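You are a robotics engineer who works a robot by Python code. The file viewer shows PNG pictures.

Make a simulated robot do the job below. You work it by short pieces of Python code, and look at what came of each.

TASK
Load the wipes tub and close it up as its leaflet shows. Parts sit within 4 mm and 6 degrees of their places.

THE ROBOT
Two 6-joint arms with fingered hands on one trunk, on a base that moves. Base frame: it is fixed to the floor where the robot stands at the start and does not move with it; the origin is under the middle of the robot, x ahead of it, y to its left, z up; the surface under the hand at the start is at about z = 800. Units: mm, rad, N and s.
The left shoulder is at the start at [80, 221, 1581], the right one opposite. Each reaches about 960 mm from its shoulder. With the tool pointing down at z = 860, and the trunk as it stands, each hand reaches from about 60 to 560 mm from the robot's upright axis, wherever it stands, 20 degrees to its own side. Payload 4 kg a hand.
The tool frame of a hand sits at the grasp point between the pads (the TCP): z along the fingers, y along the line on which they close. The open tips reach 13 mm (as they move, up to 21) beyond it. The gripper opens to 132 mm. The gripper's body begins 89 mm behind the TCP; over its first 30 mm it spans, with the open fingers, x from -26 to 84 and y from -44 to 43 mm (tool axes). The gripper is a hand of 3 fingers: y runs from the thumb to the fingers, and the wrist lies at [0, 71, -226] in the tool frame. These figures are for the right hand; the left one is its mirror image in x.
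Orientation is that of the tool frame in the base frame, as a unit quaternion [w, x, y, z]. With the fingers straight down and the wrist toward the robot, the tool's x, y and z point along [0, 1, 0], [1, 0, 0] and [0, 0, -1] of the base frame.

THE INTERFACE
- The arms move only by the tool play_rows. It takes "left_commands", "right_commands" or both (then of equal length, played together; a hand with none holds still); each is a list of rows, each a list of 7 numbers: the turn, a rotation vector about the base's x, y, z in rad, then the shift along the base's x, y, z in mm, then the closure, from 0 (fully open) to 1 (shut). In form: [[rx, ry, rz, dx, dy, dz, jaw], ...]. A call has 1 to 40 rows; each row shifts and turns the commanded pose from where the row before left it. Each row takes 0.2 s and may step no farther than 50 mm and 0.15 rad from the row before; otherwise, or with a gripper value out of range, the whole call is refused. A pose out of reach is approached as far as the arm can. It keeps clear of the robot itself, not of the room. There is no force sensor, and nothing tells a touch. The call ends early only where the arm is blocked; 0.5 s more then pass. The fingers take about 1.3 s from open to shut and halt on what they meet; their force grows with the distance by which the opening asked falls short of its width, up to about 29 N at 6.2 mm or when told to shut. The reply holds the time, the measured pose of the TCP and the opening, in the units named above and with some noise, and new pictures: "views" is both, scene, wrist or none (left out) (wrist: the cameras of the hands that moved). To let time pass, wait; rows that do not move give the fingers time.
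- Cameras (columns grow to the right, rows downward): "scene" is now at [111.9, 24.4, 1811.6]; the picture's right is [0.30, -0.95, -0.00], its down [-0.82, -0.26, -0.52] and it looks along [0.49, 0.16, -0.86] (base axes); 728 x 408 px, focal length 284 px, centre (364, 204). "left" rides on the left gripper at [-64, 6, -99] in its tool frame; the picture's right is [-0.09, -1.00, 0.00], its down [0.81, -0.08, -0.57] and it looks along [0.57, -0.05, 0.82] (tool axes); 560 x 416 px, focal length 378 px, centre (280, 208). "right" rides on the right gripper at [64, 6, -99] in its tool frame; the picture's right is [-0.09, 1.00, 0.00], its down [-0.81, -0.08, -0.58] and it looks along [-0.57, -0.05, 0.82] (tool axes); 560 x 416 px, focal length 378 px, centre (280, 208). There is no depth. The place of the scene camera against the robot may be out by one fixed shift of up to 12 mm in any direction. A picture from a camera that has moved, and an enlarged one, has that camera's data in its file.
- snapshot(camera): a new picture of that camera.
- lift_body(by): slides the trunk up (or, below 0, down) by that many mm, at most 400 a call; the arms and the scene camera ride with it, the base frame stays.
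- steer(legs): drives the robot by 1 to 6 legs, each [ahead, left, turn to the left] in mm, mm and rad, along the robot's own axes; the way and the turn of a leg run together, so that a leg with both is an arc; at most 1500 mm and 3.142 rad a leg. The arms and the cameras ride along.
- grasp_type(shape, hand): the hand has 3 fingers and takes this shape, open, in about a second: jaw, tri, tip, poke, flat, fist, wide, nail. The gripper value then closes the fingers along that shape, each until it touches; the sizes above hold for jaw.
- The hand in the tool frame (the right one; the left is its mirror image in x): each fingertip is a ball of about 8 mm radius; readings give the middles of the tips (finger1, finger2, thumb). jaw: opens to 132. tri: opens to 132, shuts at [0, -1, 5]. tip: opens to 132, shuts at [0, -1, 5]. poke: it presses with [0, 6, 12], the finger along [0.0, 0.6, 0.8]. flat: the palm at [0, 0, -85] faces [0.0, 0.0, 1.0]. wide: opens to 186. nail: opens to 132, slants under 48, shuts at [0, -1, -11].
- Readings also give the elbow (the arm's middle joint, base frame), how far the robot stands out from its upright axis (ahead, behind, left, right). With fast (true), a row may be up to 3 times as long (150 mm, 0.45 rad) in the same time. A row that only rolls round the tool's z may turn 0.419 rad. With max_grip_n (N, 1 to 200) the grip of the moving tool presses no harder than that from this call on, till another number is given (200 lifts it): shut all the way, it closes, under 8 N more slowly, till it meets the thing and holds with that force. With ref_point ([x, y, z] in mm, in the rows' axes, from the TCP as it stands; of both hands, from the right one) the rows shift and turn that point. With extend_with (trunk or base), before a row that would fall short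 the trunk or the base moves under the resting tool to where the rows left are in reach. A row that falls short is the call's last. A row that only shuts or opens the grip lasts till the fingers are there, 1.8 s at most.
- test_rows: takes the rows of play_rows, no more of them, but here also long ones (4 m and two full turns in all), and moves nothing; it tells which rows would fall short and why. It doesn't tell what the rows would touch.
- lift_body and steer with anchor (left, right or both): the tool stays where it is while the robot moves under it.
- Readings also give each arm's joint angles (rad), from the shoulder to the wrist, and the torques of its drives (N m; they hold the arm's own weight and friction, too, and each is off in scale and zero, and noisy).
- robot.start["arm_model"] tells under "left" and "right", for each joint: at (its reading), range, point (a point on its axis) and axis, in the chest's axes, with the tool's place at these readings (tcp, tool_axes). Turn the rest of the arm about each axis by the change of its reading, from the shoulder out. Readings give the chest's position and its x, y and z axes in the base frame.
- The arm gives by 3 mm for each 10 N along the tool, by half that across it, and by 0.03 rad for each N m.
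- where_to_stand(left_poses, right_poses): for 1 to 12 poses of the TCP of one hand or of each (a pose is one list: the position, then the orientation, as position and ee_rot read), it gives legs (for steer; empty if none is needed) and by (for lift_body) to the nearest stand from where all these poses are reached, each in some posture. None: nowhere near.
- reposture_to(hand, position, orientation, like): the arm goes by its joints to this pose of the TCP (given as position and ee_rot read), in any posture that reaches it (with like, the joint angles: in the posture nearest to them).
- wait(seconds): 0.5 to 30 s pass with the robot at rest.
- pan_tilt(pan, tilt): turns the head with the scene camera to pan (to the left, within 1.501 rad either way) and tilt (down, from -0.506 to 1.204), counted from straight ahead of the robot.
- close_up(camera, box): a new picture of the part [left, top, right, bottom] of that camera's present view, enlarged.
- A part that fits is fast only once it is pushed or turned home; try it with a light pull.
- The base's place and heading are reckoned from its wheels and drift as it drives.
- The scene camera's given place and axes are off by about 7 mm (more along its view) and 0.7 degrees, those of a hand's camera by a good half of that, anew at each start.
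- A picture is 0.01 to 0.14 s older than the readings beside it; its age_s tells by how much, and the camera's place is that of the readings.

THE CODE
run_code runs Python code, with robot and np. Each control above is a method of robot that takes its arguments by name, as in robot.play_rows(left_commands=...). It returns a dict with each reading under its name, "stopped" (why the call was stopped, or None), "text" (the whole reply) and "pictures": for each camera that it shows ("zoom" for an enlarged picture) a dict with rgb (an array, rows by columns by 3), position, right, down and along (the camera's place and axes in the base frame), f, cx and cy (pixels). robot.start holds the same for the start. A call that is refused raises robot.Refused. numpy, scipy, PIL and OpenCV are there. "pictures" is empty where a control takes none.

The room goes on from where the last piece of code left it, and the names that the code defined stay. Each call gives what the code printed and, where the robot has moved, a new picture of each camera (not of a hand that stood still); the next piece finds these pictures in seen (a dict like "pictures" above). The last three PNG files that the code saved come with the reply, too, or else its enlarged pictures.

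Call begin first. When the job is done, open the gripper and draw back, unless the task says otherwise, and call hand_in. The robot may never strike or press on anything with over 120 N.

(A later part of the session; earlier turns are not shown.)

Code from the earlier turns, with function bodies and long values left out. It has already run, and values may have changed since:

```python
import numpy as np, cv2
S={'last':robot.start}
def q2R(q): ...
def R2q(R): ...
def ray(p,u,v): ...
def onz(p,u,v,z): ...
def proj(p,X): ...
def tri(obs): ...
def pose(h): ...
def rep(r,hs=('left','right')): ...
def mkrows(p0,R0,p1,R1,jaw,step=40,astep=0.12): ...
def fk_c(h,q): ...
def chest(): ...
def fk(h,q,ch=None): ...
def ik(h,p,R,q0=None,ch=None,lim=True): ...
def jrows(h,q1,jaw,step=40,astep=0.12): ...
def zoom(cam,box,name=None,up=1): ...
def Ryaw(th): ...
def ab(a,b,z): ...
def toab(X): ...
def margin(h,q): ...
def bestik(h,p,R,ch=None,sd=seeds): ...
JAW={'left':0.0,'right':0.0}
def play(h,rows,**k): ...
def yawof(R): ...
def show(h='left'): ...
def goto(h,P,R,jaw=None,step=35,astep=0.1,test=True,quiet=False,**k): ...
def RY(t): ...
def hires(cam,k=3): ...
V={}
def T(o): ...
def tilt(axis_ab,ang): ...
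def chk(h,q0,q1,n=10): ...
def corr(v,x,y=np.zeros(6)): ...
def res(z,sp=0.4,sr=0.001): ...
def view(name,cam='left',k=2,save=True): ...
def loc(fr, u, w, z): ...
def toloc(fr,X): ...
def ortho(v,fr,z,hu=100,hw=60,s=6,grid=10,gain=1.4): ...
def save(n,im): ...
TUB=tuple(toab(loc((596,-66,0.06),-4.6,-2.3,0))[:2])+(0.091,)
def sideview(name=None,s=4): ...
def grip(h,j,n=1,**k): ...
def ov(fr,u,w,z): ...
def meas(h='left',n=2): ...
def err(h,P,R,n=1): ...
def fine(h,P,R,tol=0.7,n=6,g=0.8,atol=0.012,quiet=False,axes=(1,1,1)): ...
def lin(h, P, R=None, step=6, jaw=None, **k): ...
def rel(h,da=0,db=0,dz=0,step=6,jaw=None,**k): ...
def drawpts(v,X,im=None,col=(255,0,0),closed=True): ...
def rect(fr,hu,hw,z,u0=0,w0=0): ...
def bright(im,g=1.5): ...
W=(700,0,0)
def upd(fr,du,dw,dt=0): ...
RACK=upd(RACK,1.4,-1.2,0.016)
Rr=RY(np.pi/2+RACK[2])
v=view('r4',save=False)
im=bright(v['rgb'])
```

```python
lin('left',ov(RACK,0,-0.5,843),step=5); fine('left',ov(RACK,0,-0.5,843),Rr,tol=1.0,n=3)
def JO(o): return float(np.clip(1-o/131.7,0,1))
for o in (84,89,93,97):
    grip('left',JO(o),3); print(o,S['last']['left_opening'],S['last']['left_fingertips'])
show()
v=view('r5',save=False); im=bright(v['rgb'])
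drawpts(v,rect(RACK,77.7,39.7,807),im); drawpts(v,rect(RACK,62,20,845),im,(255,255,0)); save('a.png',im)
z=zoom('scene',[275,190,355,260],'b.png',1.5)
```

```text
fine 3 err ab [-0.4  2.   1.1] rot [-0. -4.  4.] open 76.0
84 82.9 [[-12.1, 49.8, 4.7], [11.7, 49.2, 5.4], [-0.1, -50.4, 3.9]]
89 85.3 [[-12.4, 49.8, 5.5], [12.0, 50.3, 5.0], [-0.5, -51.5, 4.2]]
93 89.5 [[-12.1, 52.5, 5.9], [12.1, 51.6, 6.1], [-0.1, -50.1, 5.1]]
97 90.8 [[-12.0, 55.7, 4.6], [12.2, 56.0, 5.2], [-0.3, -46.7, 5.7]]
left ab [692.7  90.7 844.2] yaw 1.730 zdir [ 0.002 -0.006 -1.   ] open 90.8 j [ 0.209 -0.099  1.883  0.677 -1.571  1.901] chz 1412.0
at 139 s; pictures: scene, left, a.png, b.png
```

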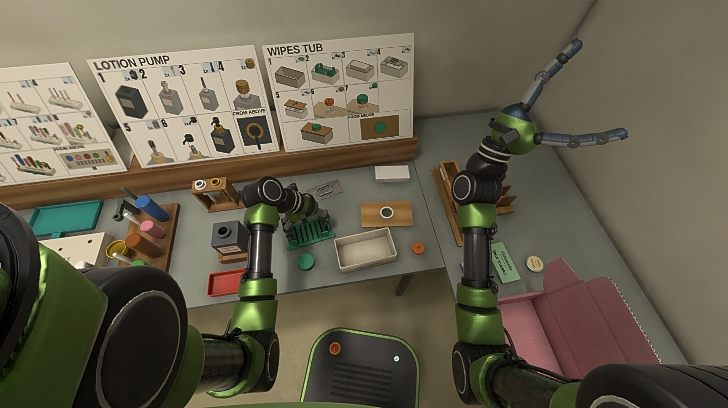

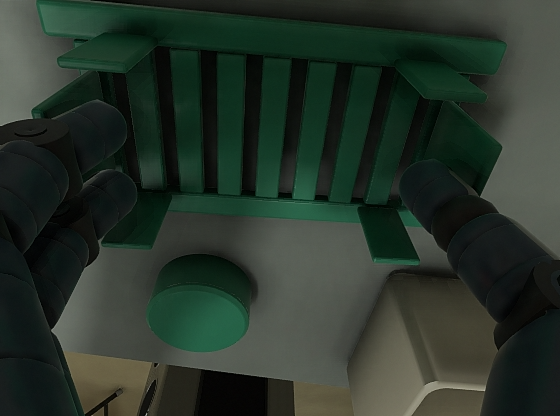

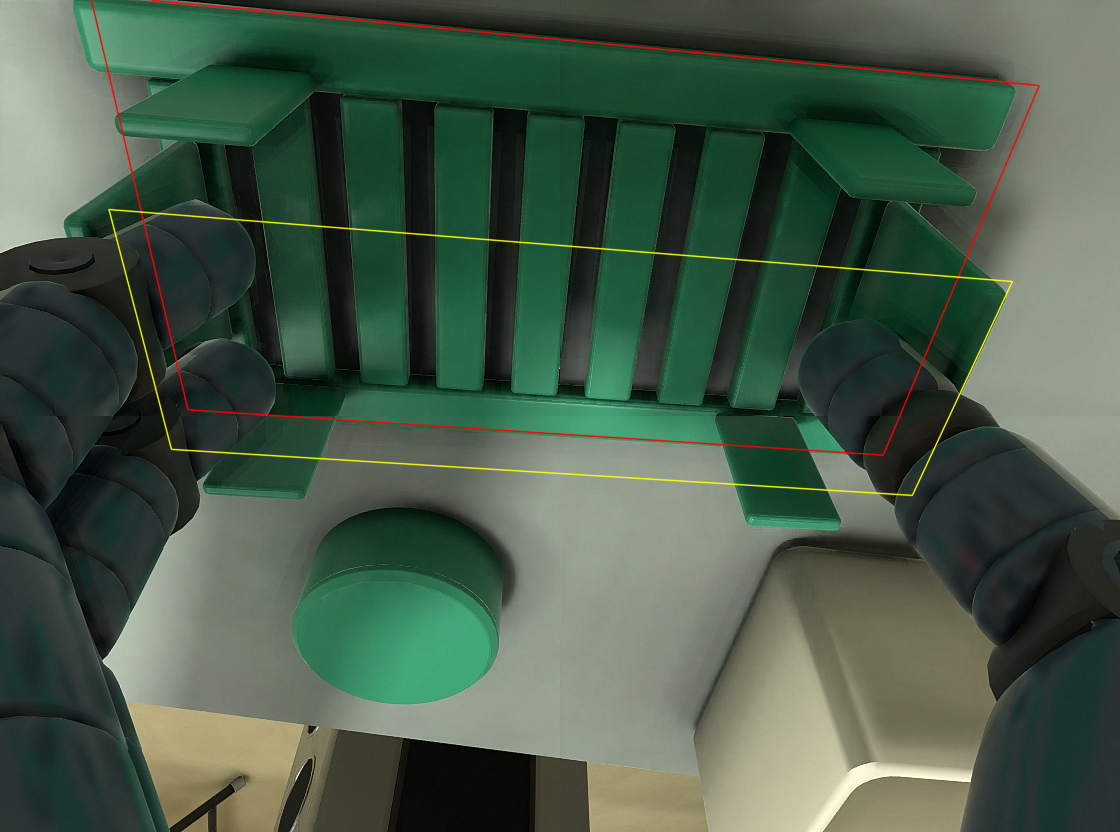

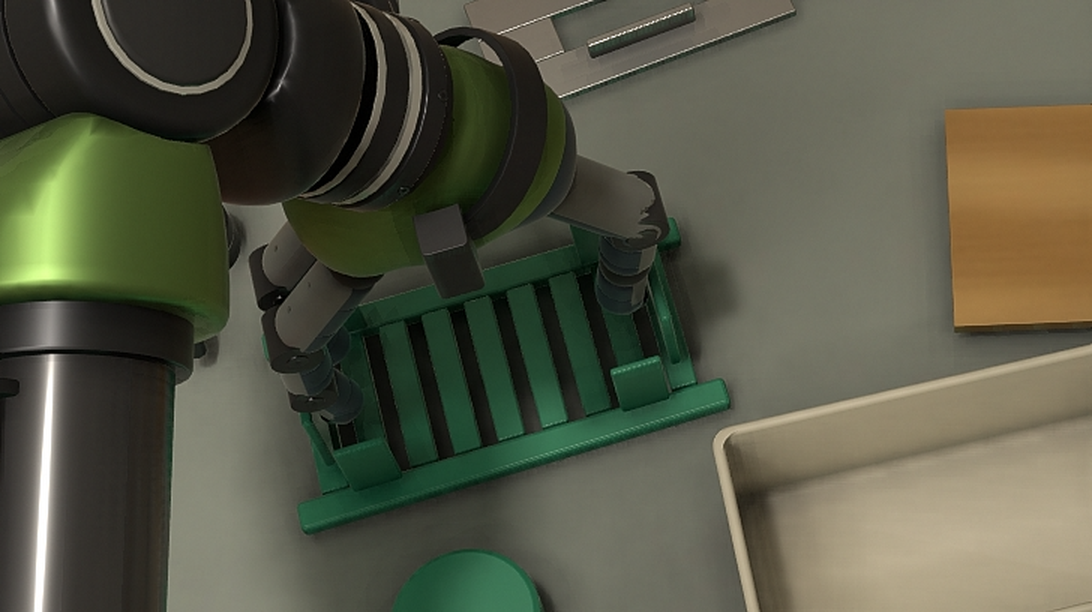

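```python
rel('left',dz=15,step=3); meas('left',2); show(); print(S['last']['left_fingertips'])
v=view('r6',save=False); 
save('a.png',bright(v['rgb']))
z=zoom('scene',[275,190,355,260],'b.png',1.5)
```

```text
left ab [692.4  89.8 856.7] yaw 1.730 zdir [-0.002  0.006 -1.   ] open 90.2 j [ 0.208 -0.096  1.92   0.667 -1.606  1.929] chz 1412.0
[[-12.8, 57.2, 4.7], [12.0, 57.2, 5.5], [0.0, -46.5, 6.3]]
at 145 s; pictures: scene, left, a.png, b.png
```

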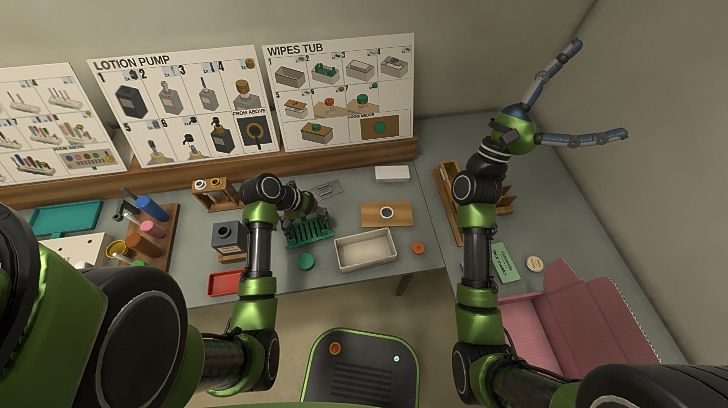

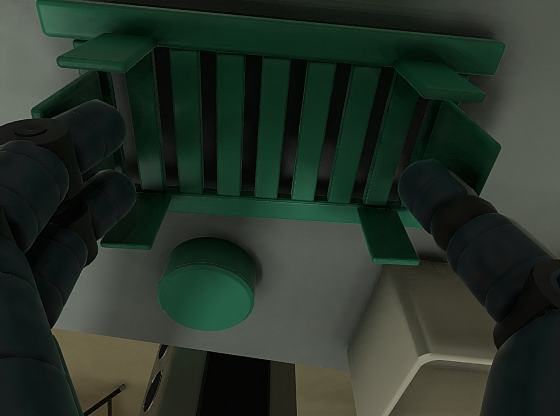

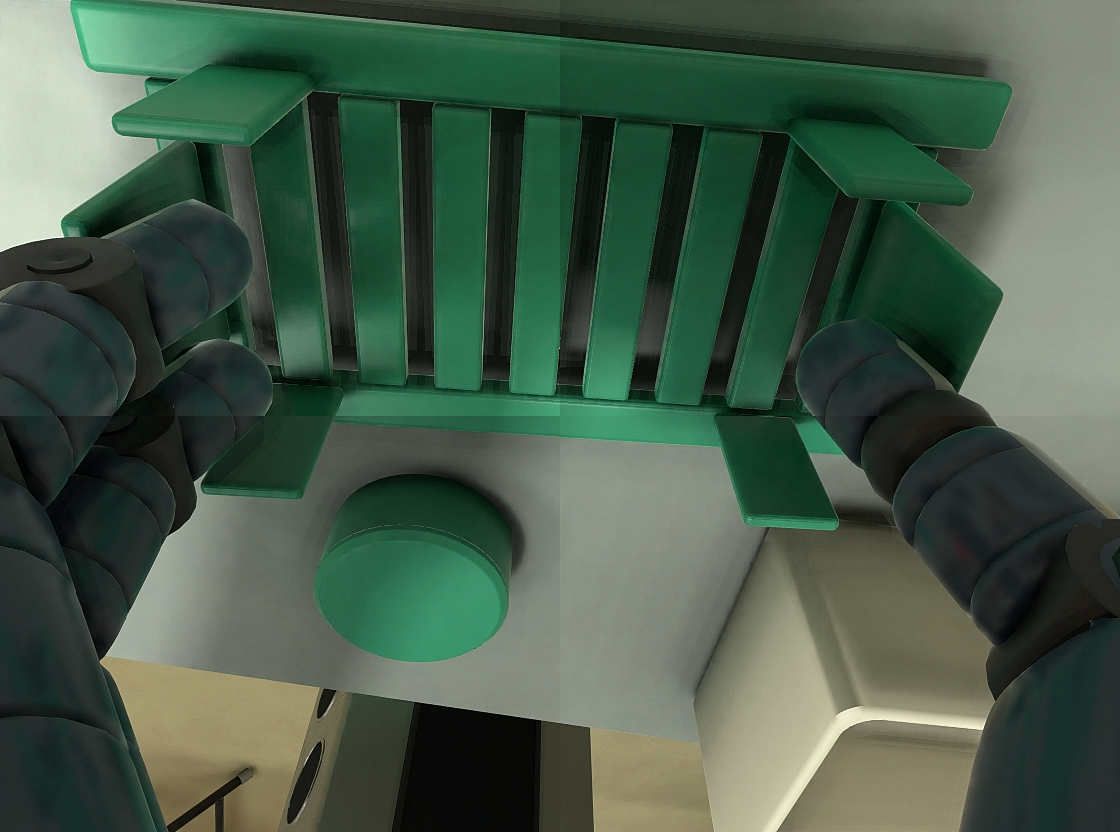

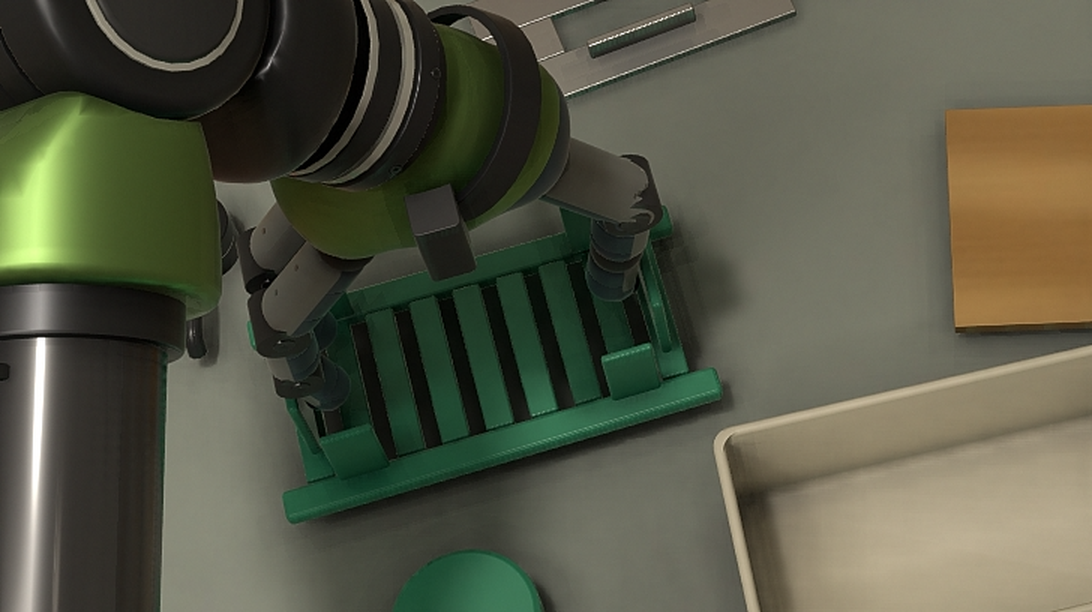

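```python
rel('left',dz=68,step=8)
Rt=RY(np.pi/2+TUB[2])
goto('left',ov(TUB,-4.5,0,925),Rt,step=12,astep=0.03); fine('left',ov(TUB,-4.5,0,920),Rt,tol=1.2,n=2)
v=view('r7',save=False); p,R=pose('left'); print(toloc(TUB,p))
dz=p[2]-844.2
save('a.png',np.vstack([ortho('r7',TUB,863.7),ortho('r7',TUB,807+dz)]))
save('b.png',bright(v['rgb']))
```

```text
left ab [592.4 -78.1 926.6] yaw 1.668 zdir [ 0.002 -0.    -1.   ] open 91.6 j [-0.379 -0.122  2.15   0.476 -1.503  2.445] chz 1412.0
fine 1 err ab [-0.5 -0.3  0.5] rot [ 2. -0. -7.] open 93.2
[ -4.224   0.504 919.5  ]
at 155 s; pictures: scene, left, a.png, b.png
```

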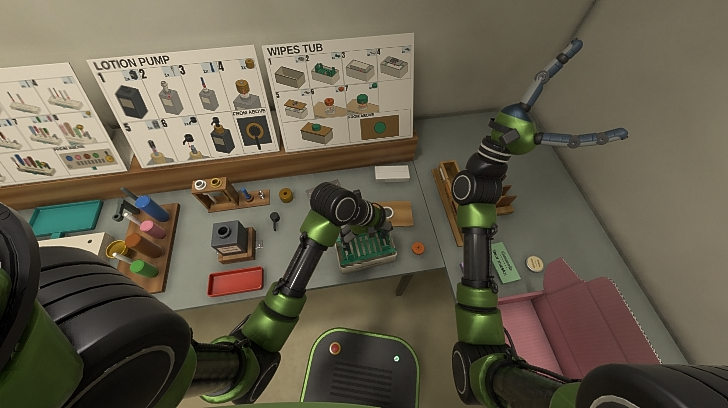

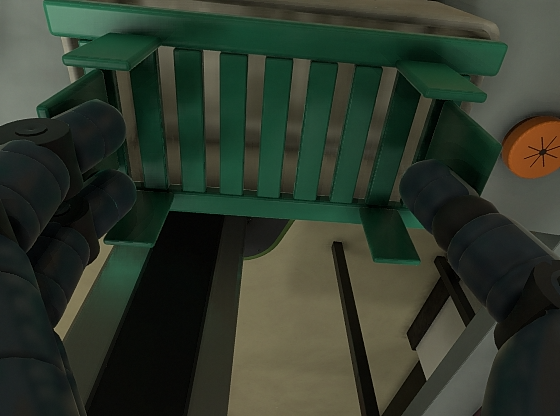

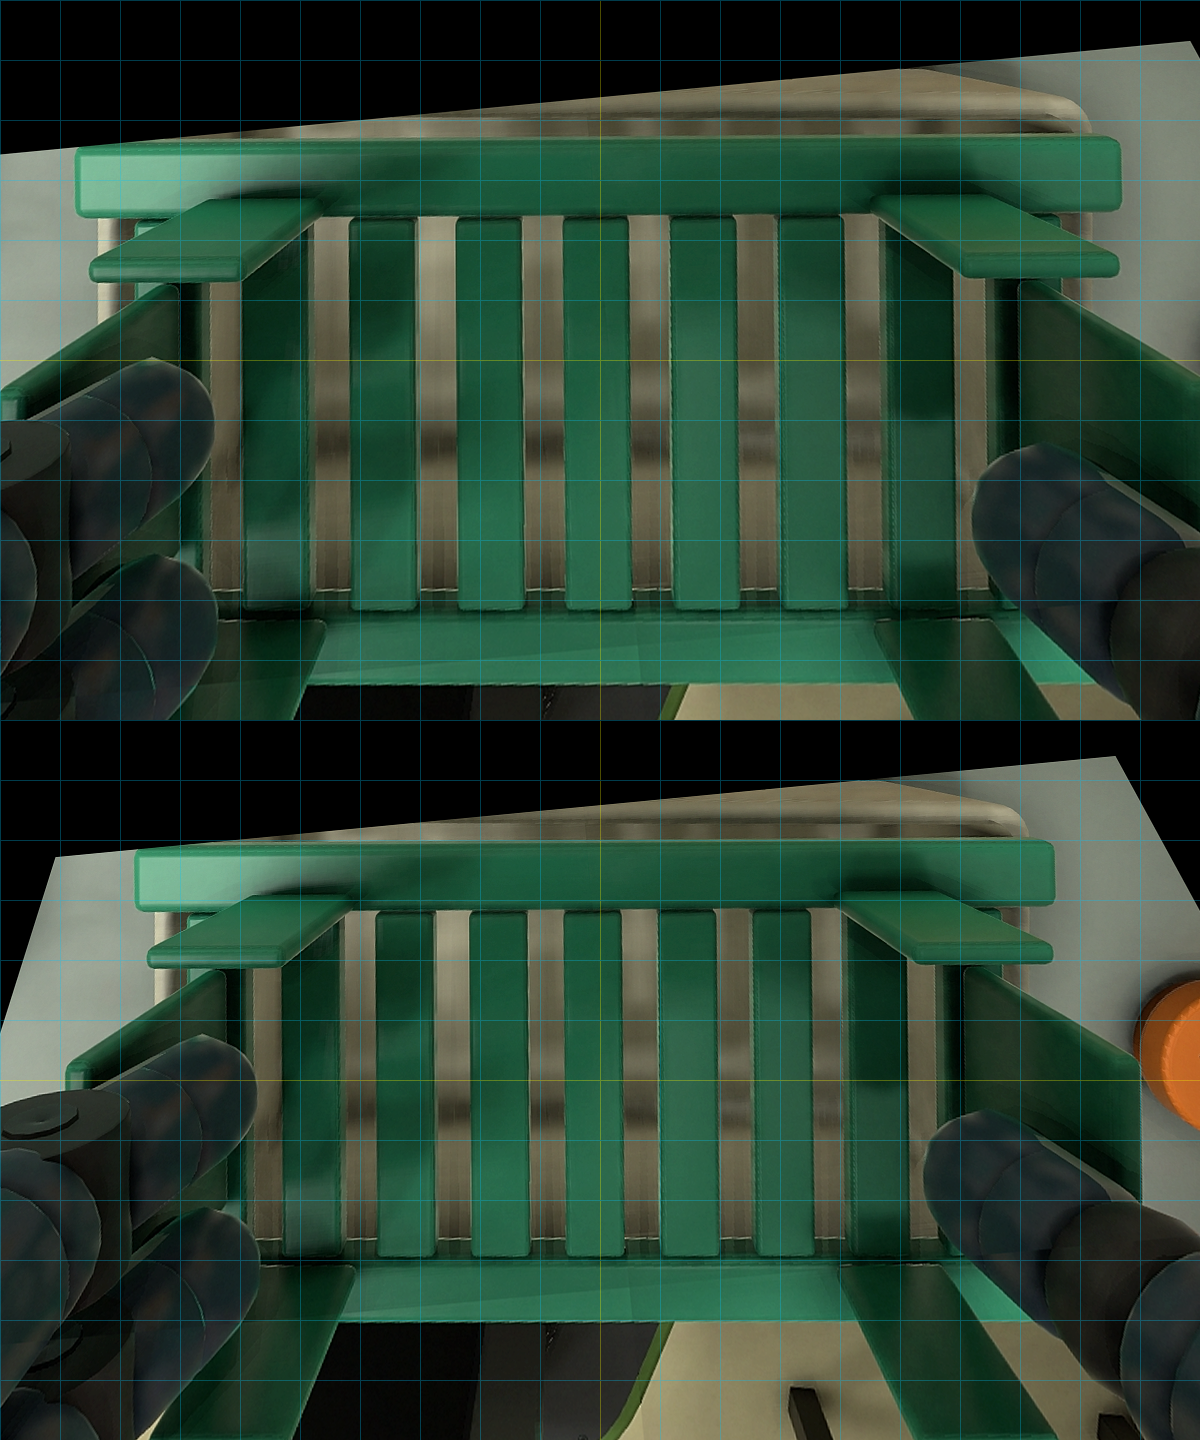

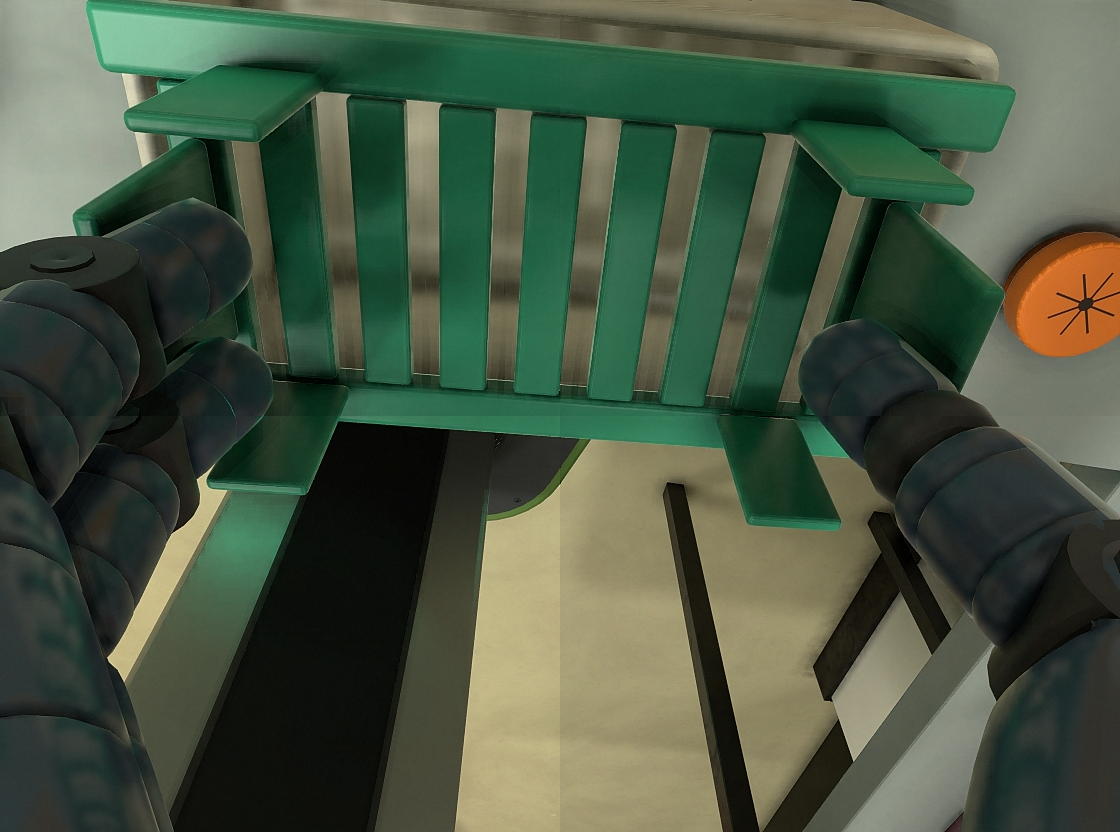

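```python
def step_to(h,fr,u,w,z,step=3):
    lin(h,ov(fr,u,w,z),step=step); p,R=pose(h); print('at',toloc(fr,p).round(1),'yaw %.3f'%(yawof(R)-fr[2]),'open',S['last'][h+'_opening'],S['last'][h+'_fingertips'])
step_to('left',TUB,-4.2,0.2,912)
p,_=pose('left')
if np.linalg.norm(toloc(TUB,p)[:2]-[-4.2,0.2])>1.3: fine('left',ov(TUB,-4.2,0.2,912),Rt,tol=1.2,n=2)
step_to('left',TUB,-4.2,0.2,901)
v=view('r8',save=False); save('b.png',bright(v['rgb']))
z=zoom('scene',[325,205,405,280],'c.png',1.5)
```

```text
at [ -4.5   0.4 910.7] yaw 1.577 open 92.1 [[-12.7, 57.3, 5.7], [12.2, 57.2, 5.0], [0.7, -47.4, 5.3]]
at [ -2.3   0.5 902.9] yaw 1.572 open 91.9 [[-11.5, 57.0, 4.9], [12.2, 57.2, 5.0], [0.7, -47.4, 5.3]]
at 157 s; pictures: scene, left, b.png, c.png
```

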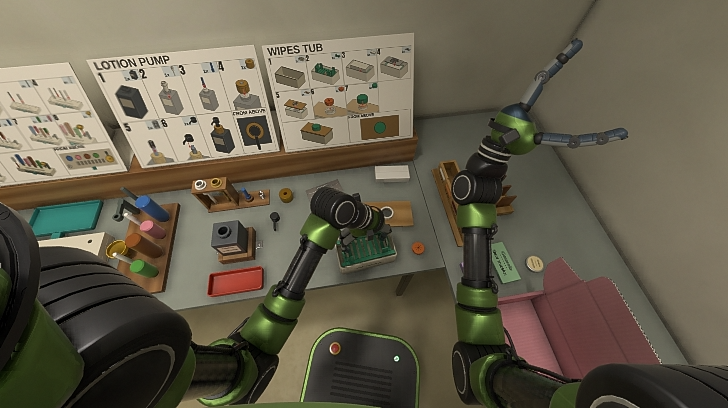

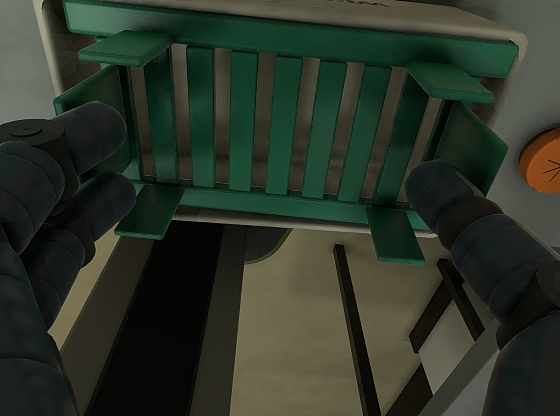

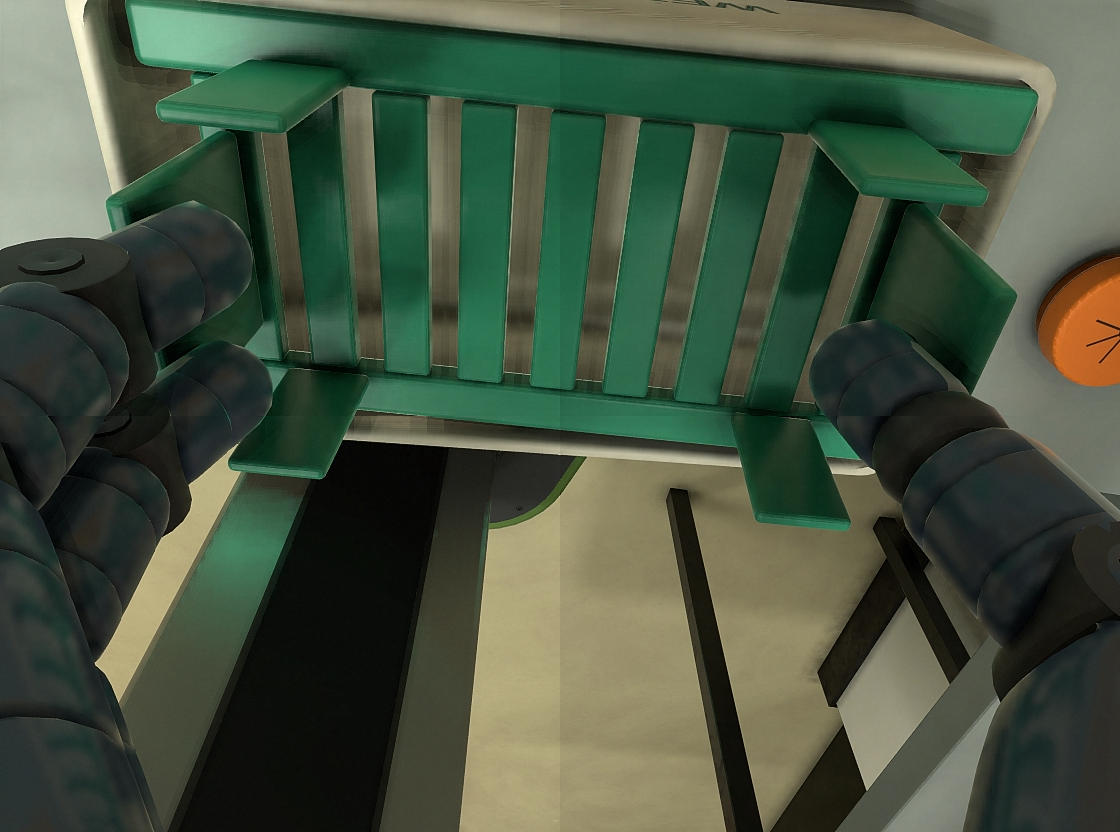

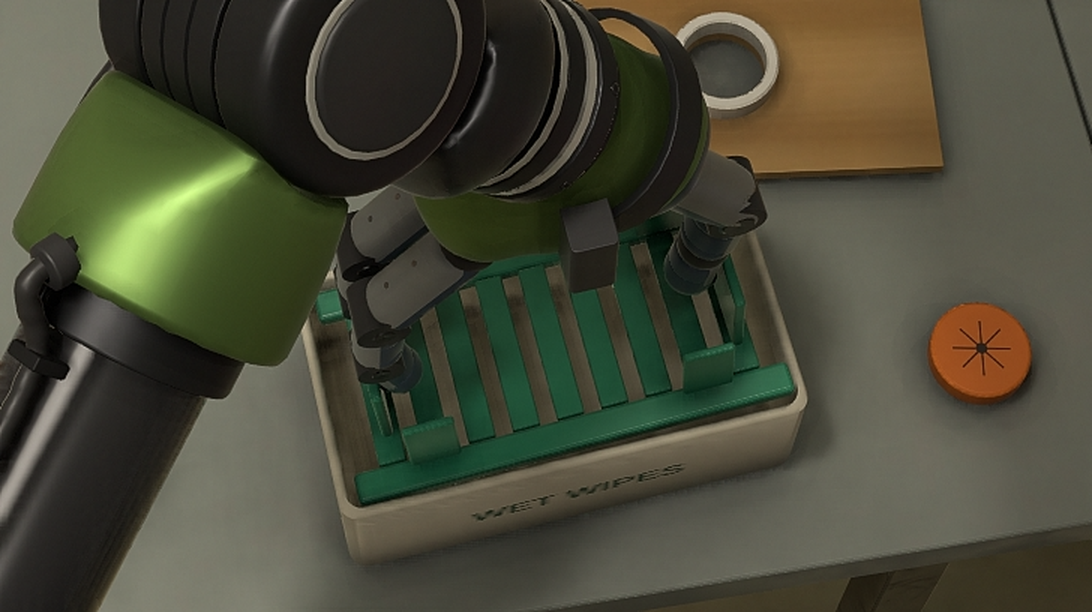

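```python
p,_=pose('left'); 
d=loc(TUB,-0.3,0.2,899)-p
rows=[[0,0,0,*d,JAW['left']]]+[[0,0,0,0,0,-6,JAW['left']]]*7+[[0,0,0,0,0,-2,JAW['left']]]*2
play('left',rows); p,R=pose('left'); print(toloc(TUB,p),S['last']['left_opening'],S['last']['left_fingertips'])
v=view('r9',save=False); save('b.png',bright(v['rgb']))
z=zoom('scene',[325,205,405,280],'c.png',1.5)
```

```text
[ -0.301   0.193 857.5  ] 93.8 [[-11.5, 57.0, 4.9], [12.2, 57.2, 5.0], [0.7, -47.4, 5.3]]
at 160 s; pictures: scene, left, b.png, c.png
```

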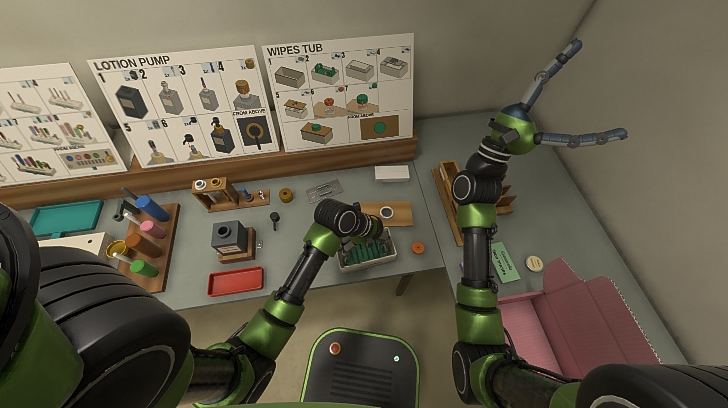

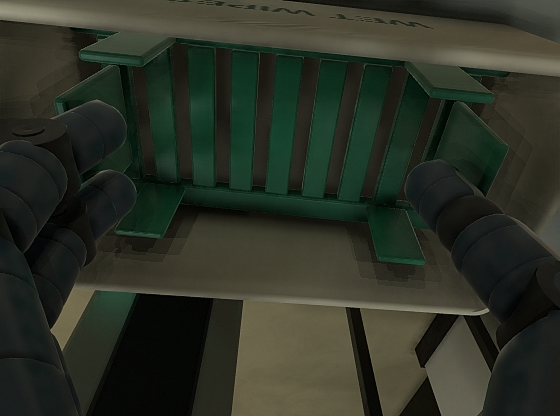

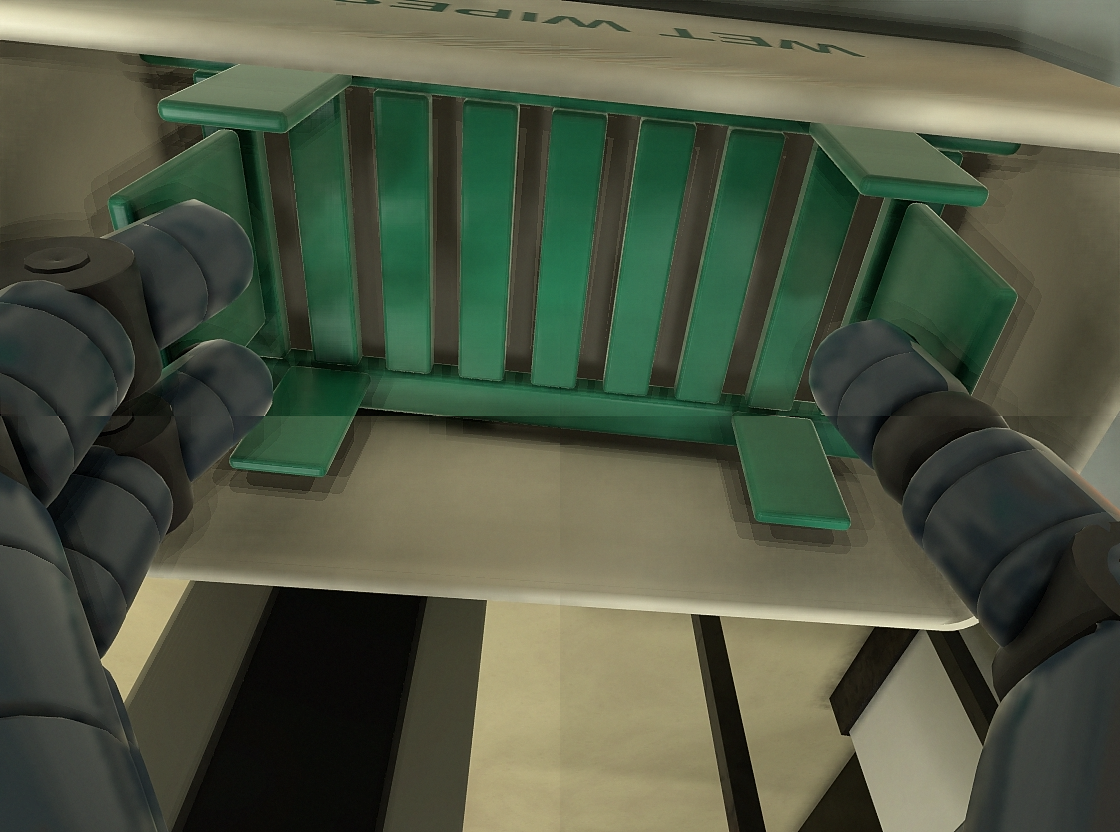

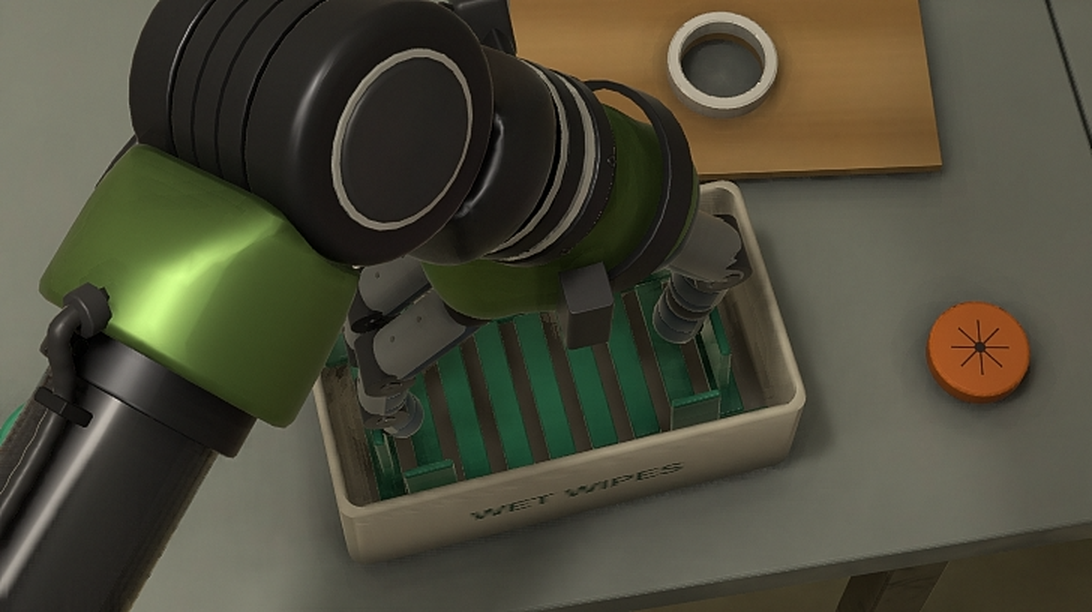

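```python
j=JAW['left']
play('left',[[0,0,0,0,0,-2,j]]*2); p,R=pose('left'); print(toloc(TUB,p),S['last']['left_opening'],S['last']['left_fingertips'])
grip('left',JO(90),1); grip('left',JO(72),2); p,R=pose('left'); print(toloc(TUB,p),S['last']['left_opening'],S['last']['left_fingertips'])
rel('left',dz=70,step=8)
goto('left',ov(TUB,0,-20,960),Rt,jaw=0); meas('left',2)
v=view('t1',save=False); save('b.png',bright(v['rgb']))
save('a.png',np.vstack([ortho('t1',TUB,863.7),ortho('t1',TUB,848)]))
```

```text
[ -1.093  -0.246 855.4  ] 93.4 [[-11.5, 57.0, 4.9], [12.2, 57.2, 5.0], [0.7, -48.9, 6.2]]
[  0.068   0.348 849.   ] 71.2 [[-12.2, 43.5, 6.0], [11.6, 43.6, 6.0], [0.3, -44.6, 4.2]]
left ab [573.8 -72.5 959.6] yaw 1.666 zdir [ 0.002 -0.    -1.   ] open 130.4 j [-0.405 -0.133  2.267  0.461 -1.585  2.513] chz 1411.3
at 167 s; pictures: scene, left, b.png, a.png
```

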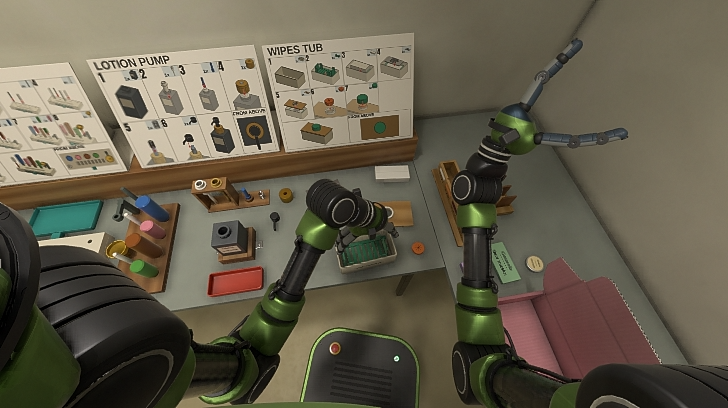

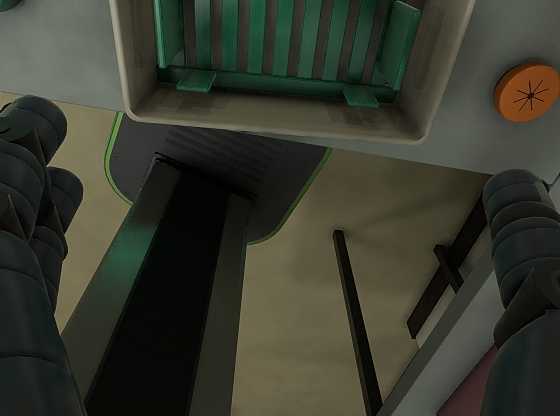

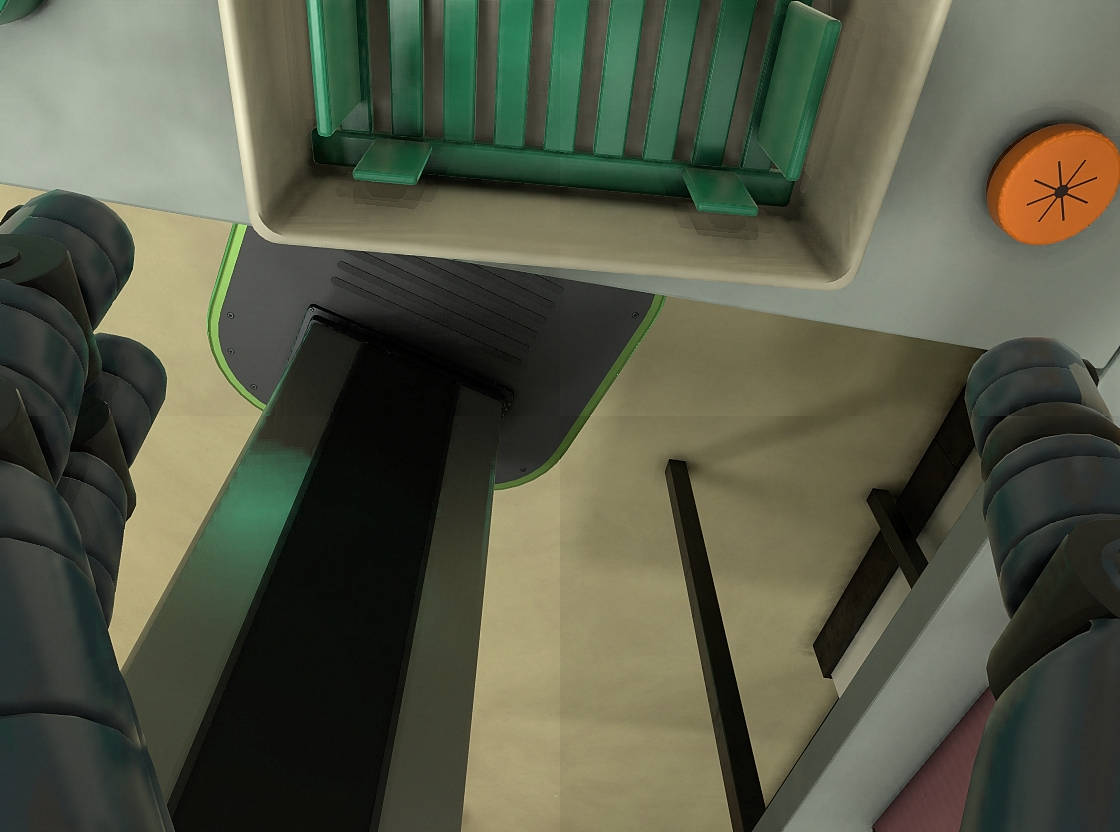

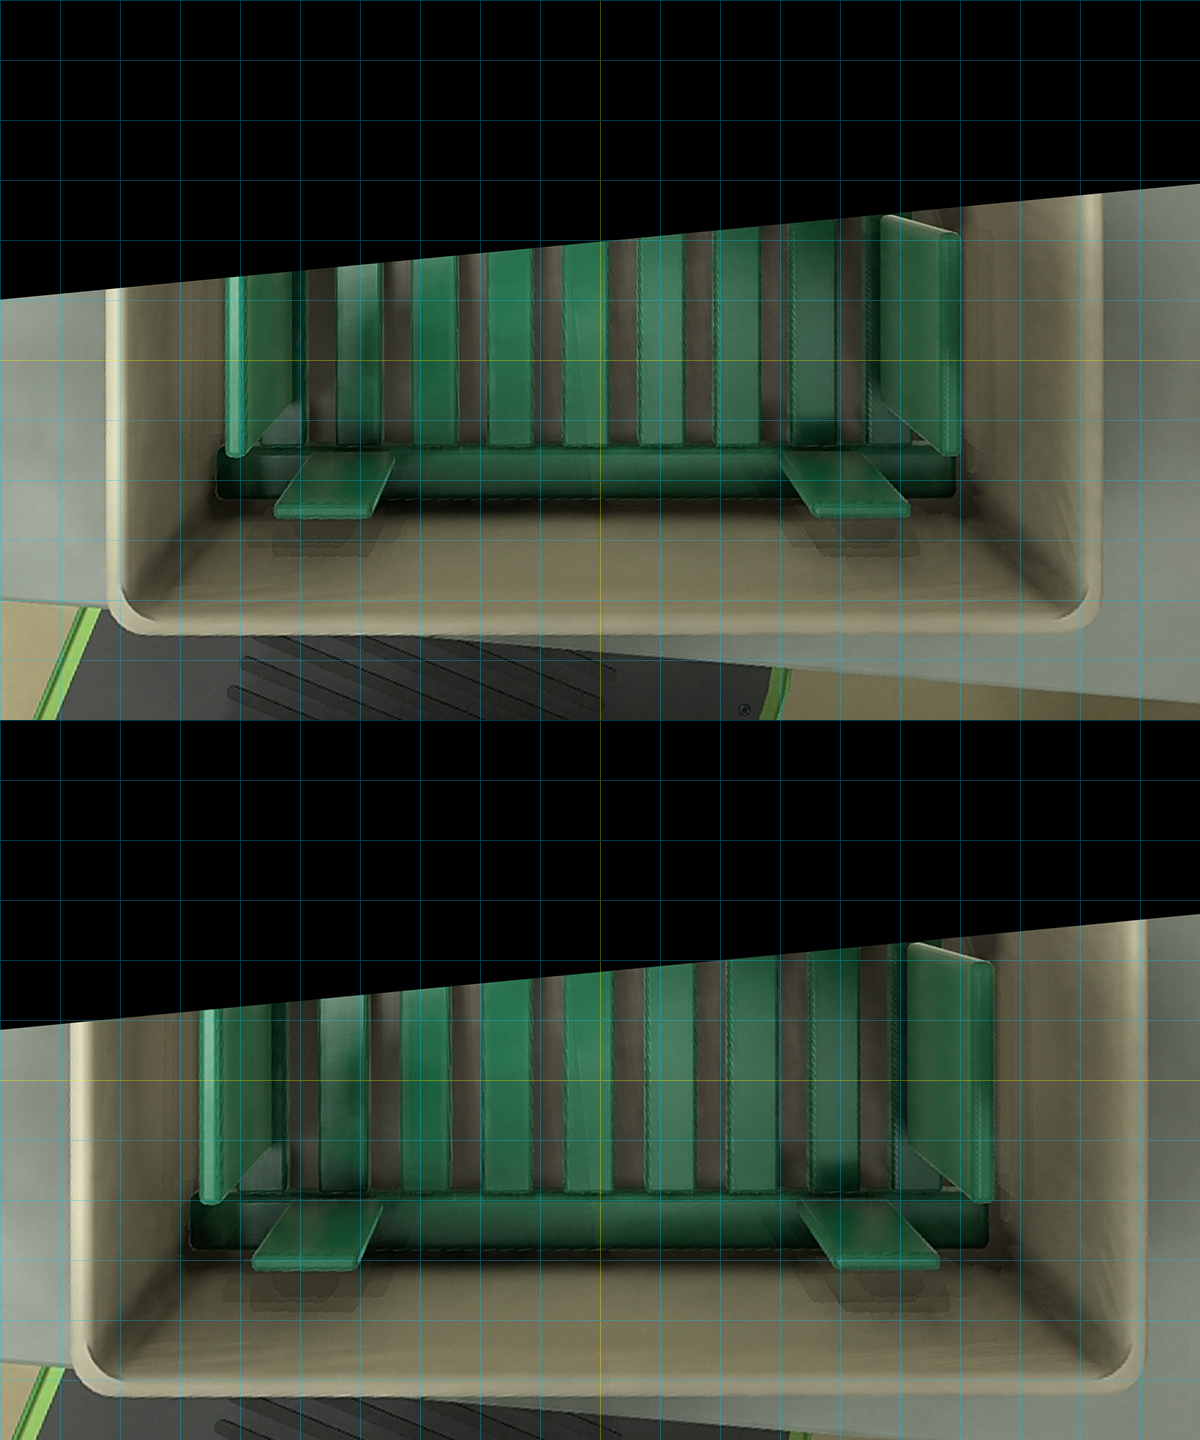

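```python
goto('left',ov(TUB,0,45,945),Rt); meas('left',1); view('t2',save=False)
goto('left',ov(TUB,-40,10,930),tilt((0,1),-0.25)*Rt); meas('left',1); view('t3',save=False)
save('a.png',np.vstack([ortho(k,TUB,863.7) for k in ('t2','t3')]))
save('b.png',np.vstack([ortho(k,TUB,850) for k in ('t2','t3')]))
save('c.png',np.vstack([ortho(k,TUB,810) for k in ('t2','t3')]))
```

```text
left ab [638.7 -64.8 948.1] yaw 1.656 zdir [-0.002 -0.002 -1.   ] open 131.4 j [-0.264 -0.016  2.112  0.538 -1.616  2.384] chz 1411.0
left ab [ 607.4 -108.5  928.2] yaw 1.656 zdir [ 0.245 -0.005 -0.969] open 131.4 j [-0.536 -0.147  2.157  0.258 -1.295  2.431] chz 1411.0
at 170 s; pictures: scene, left, a.png, b.png, c.png
```

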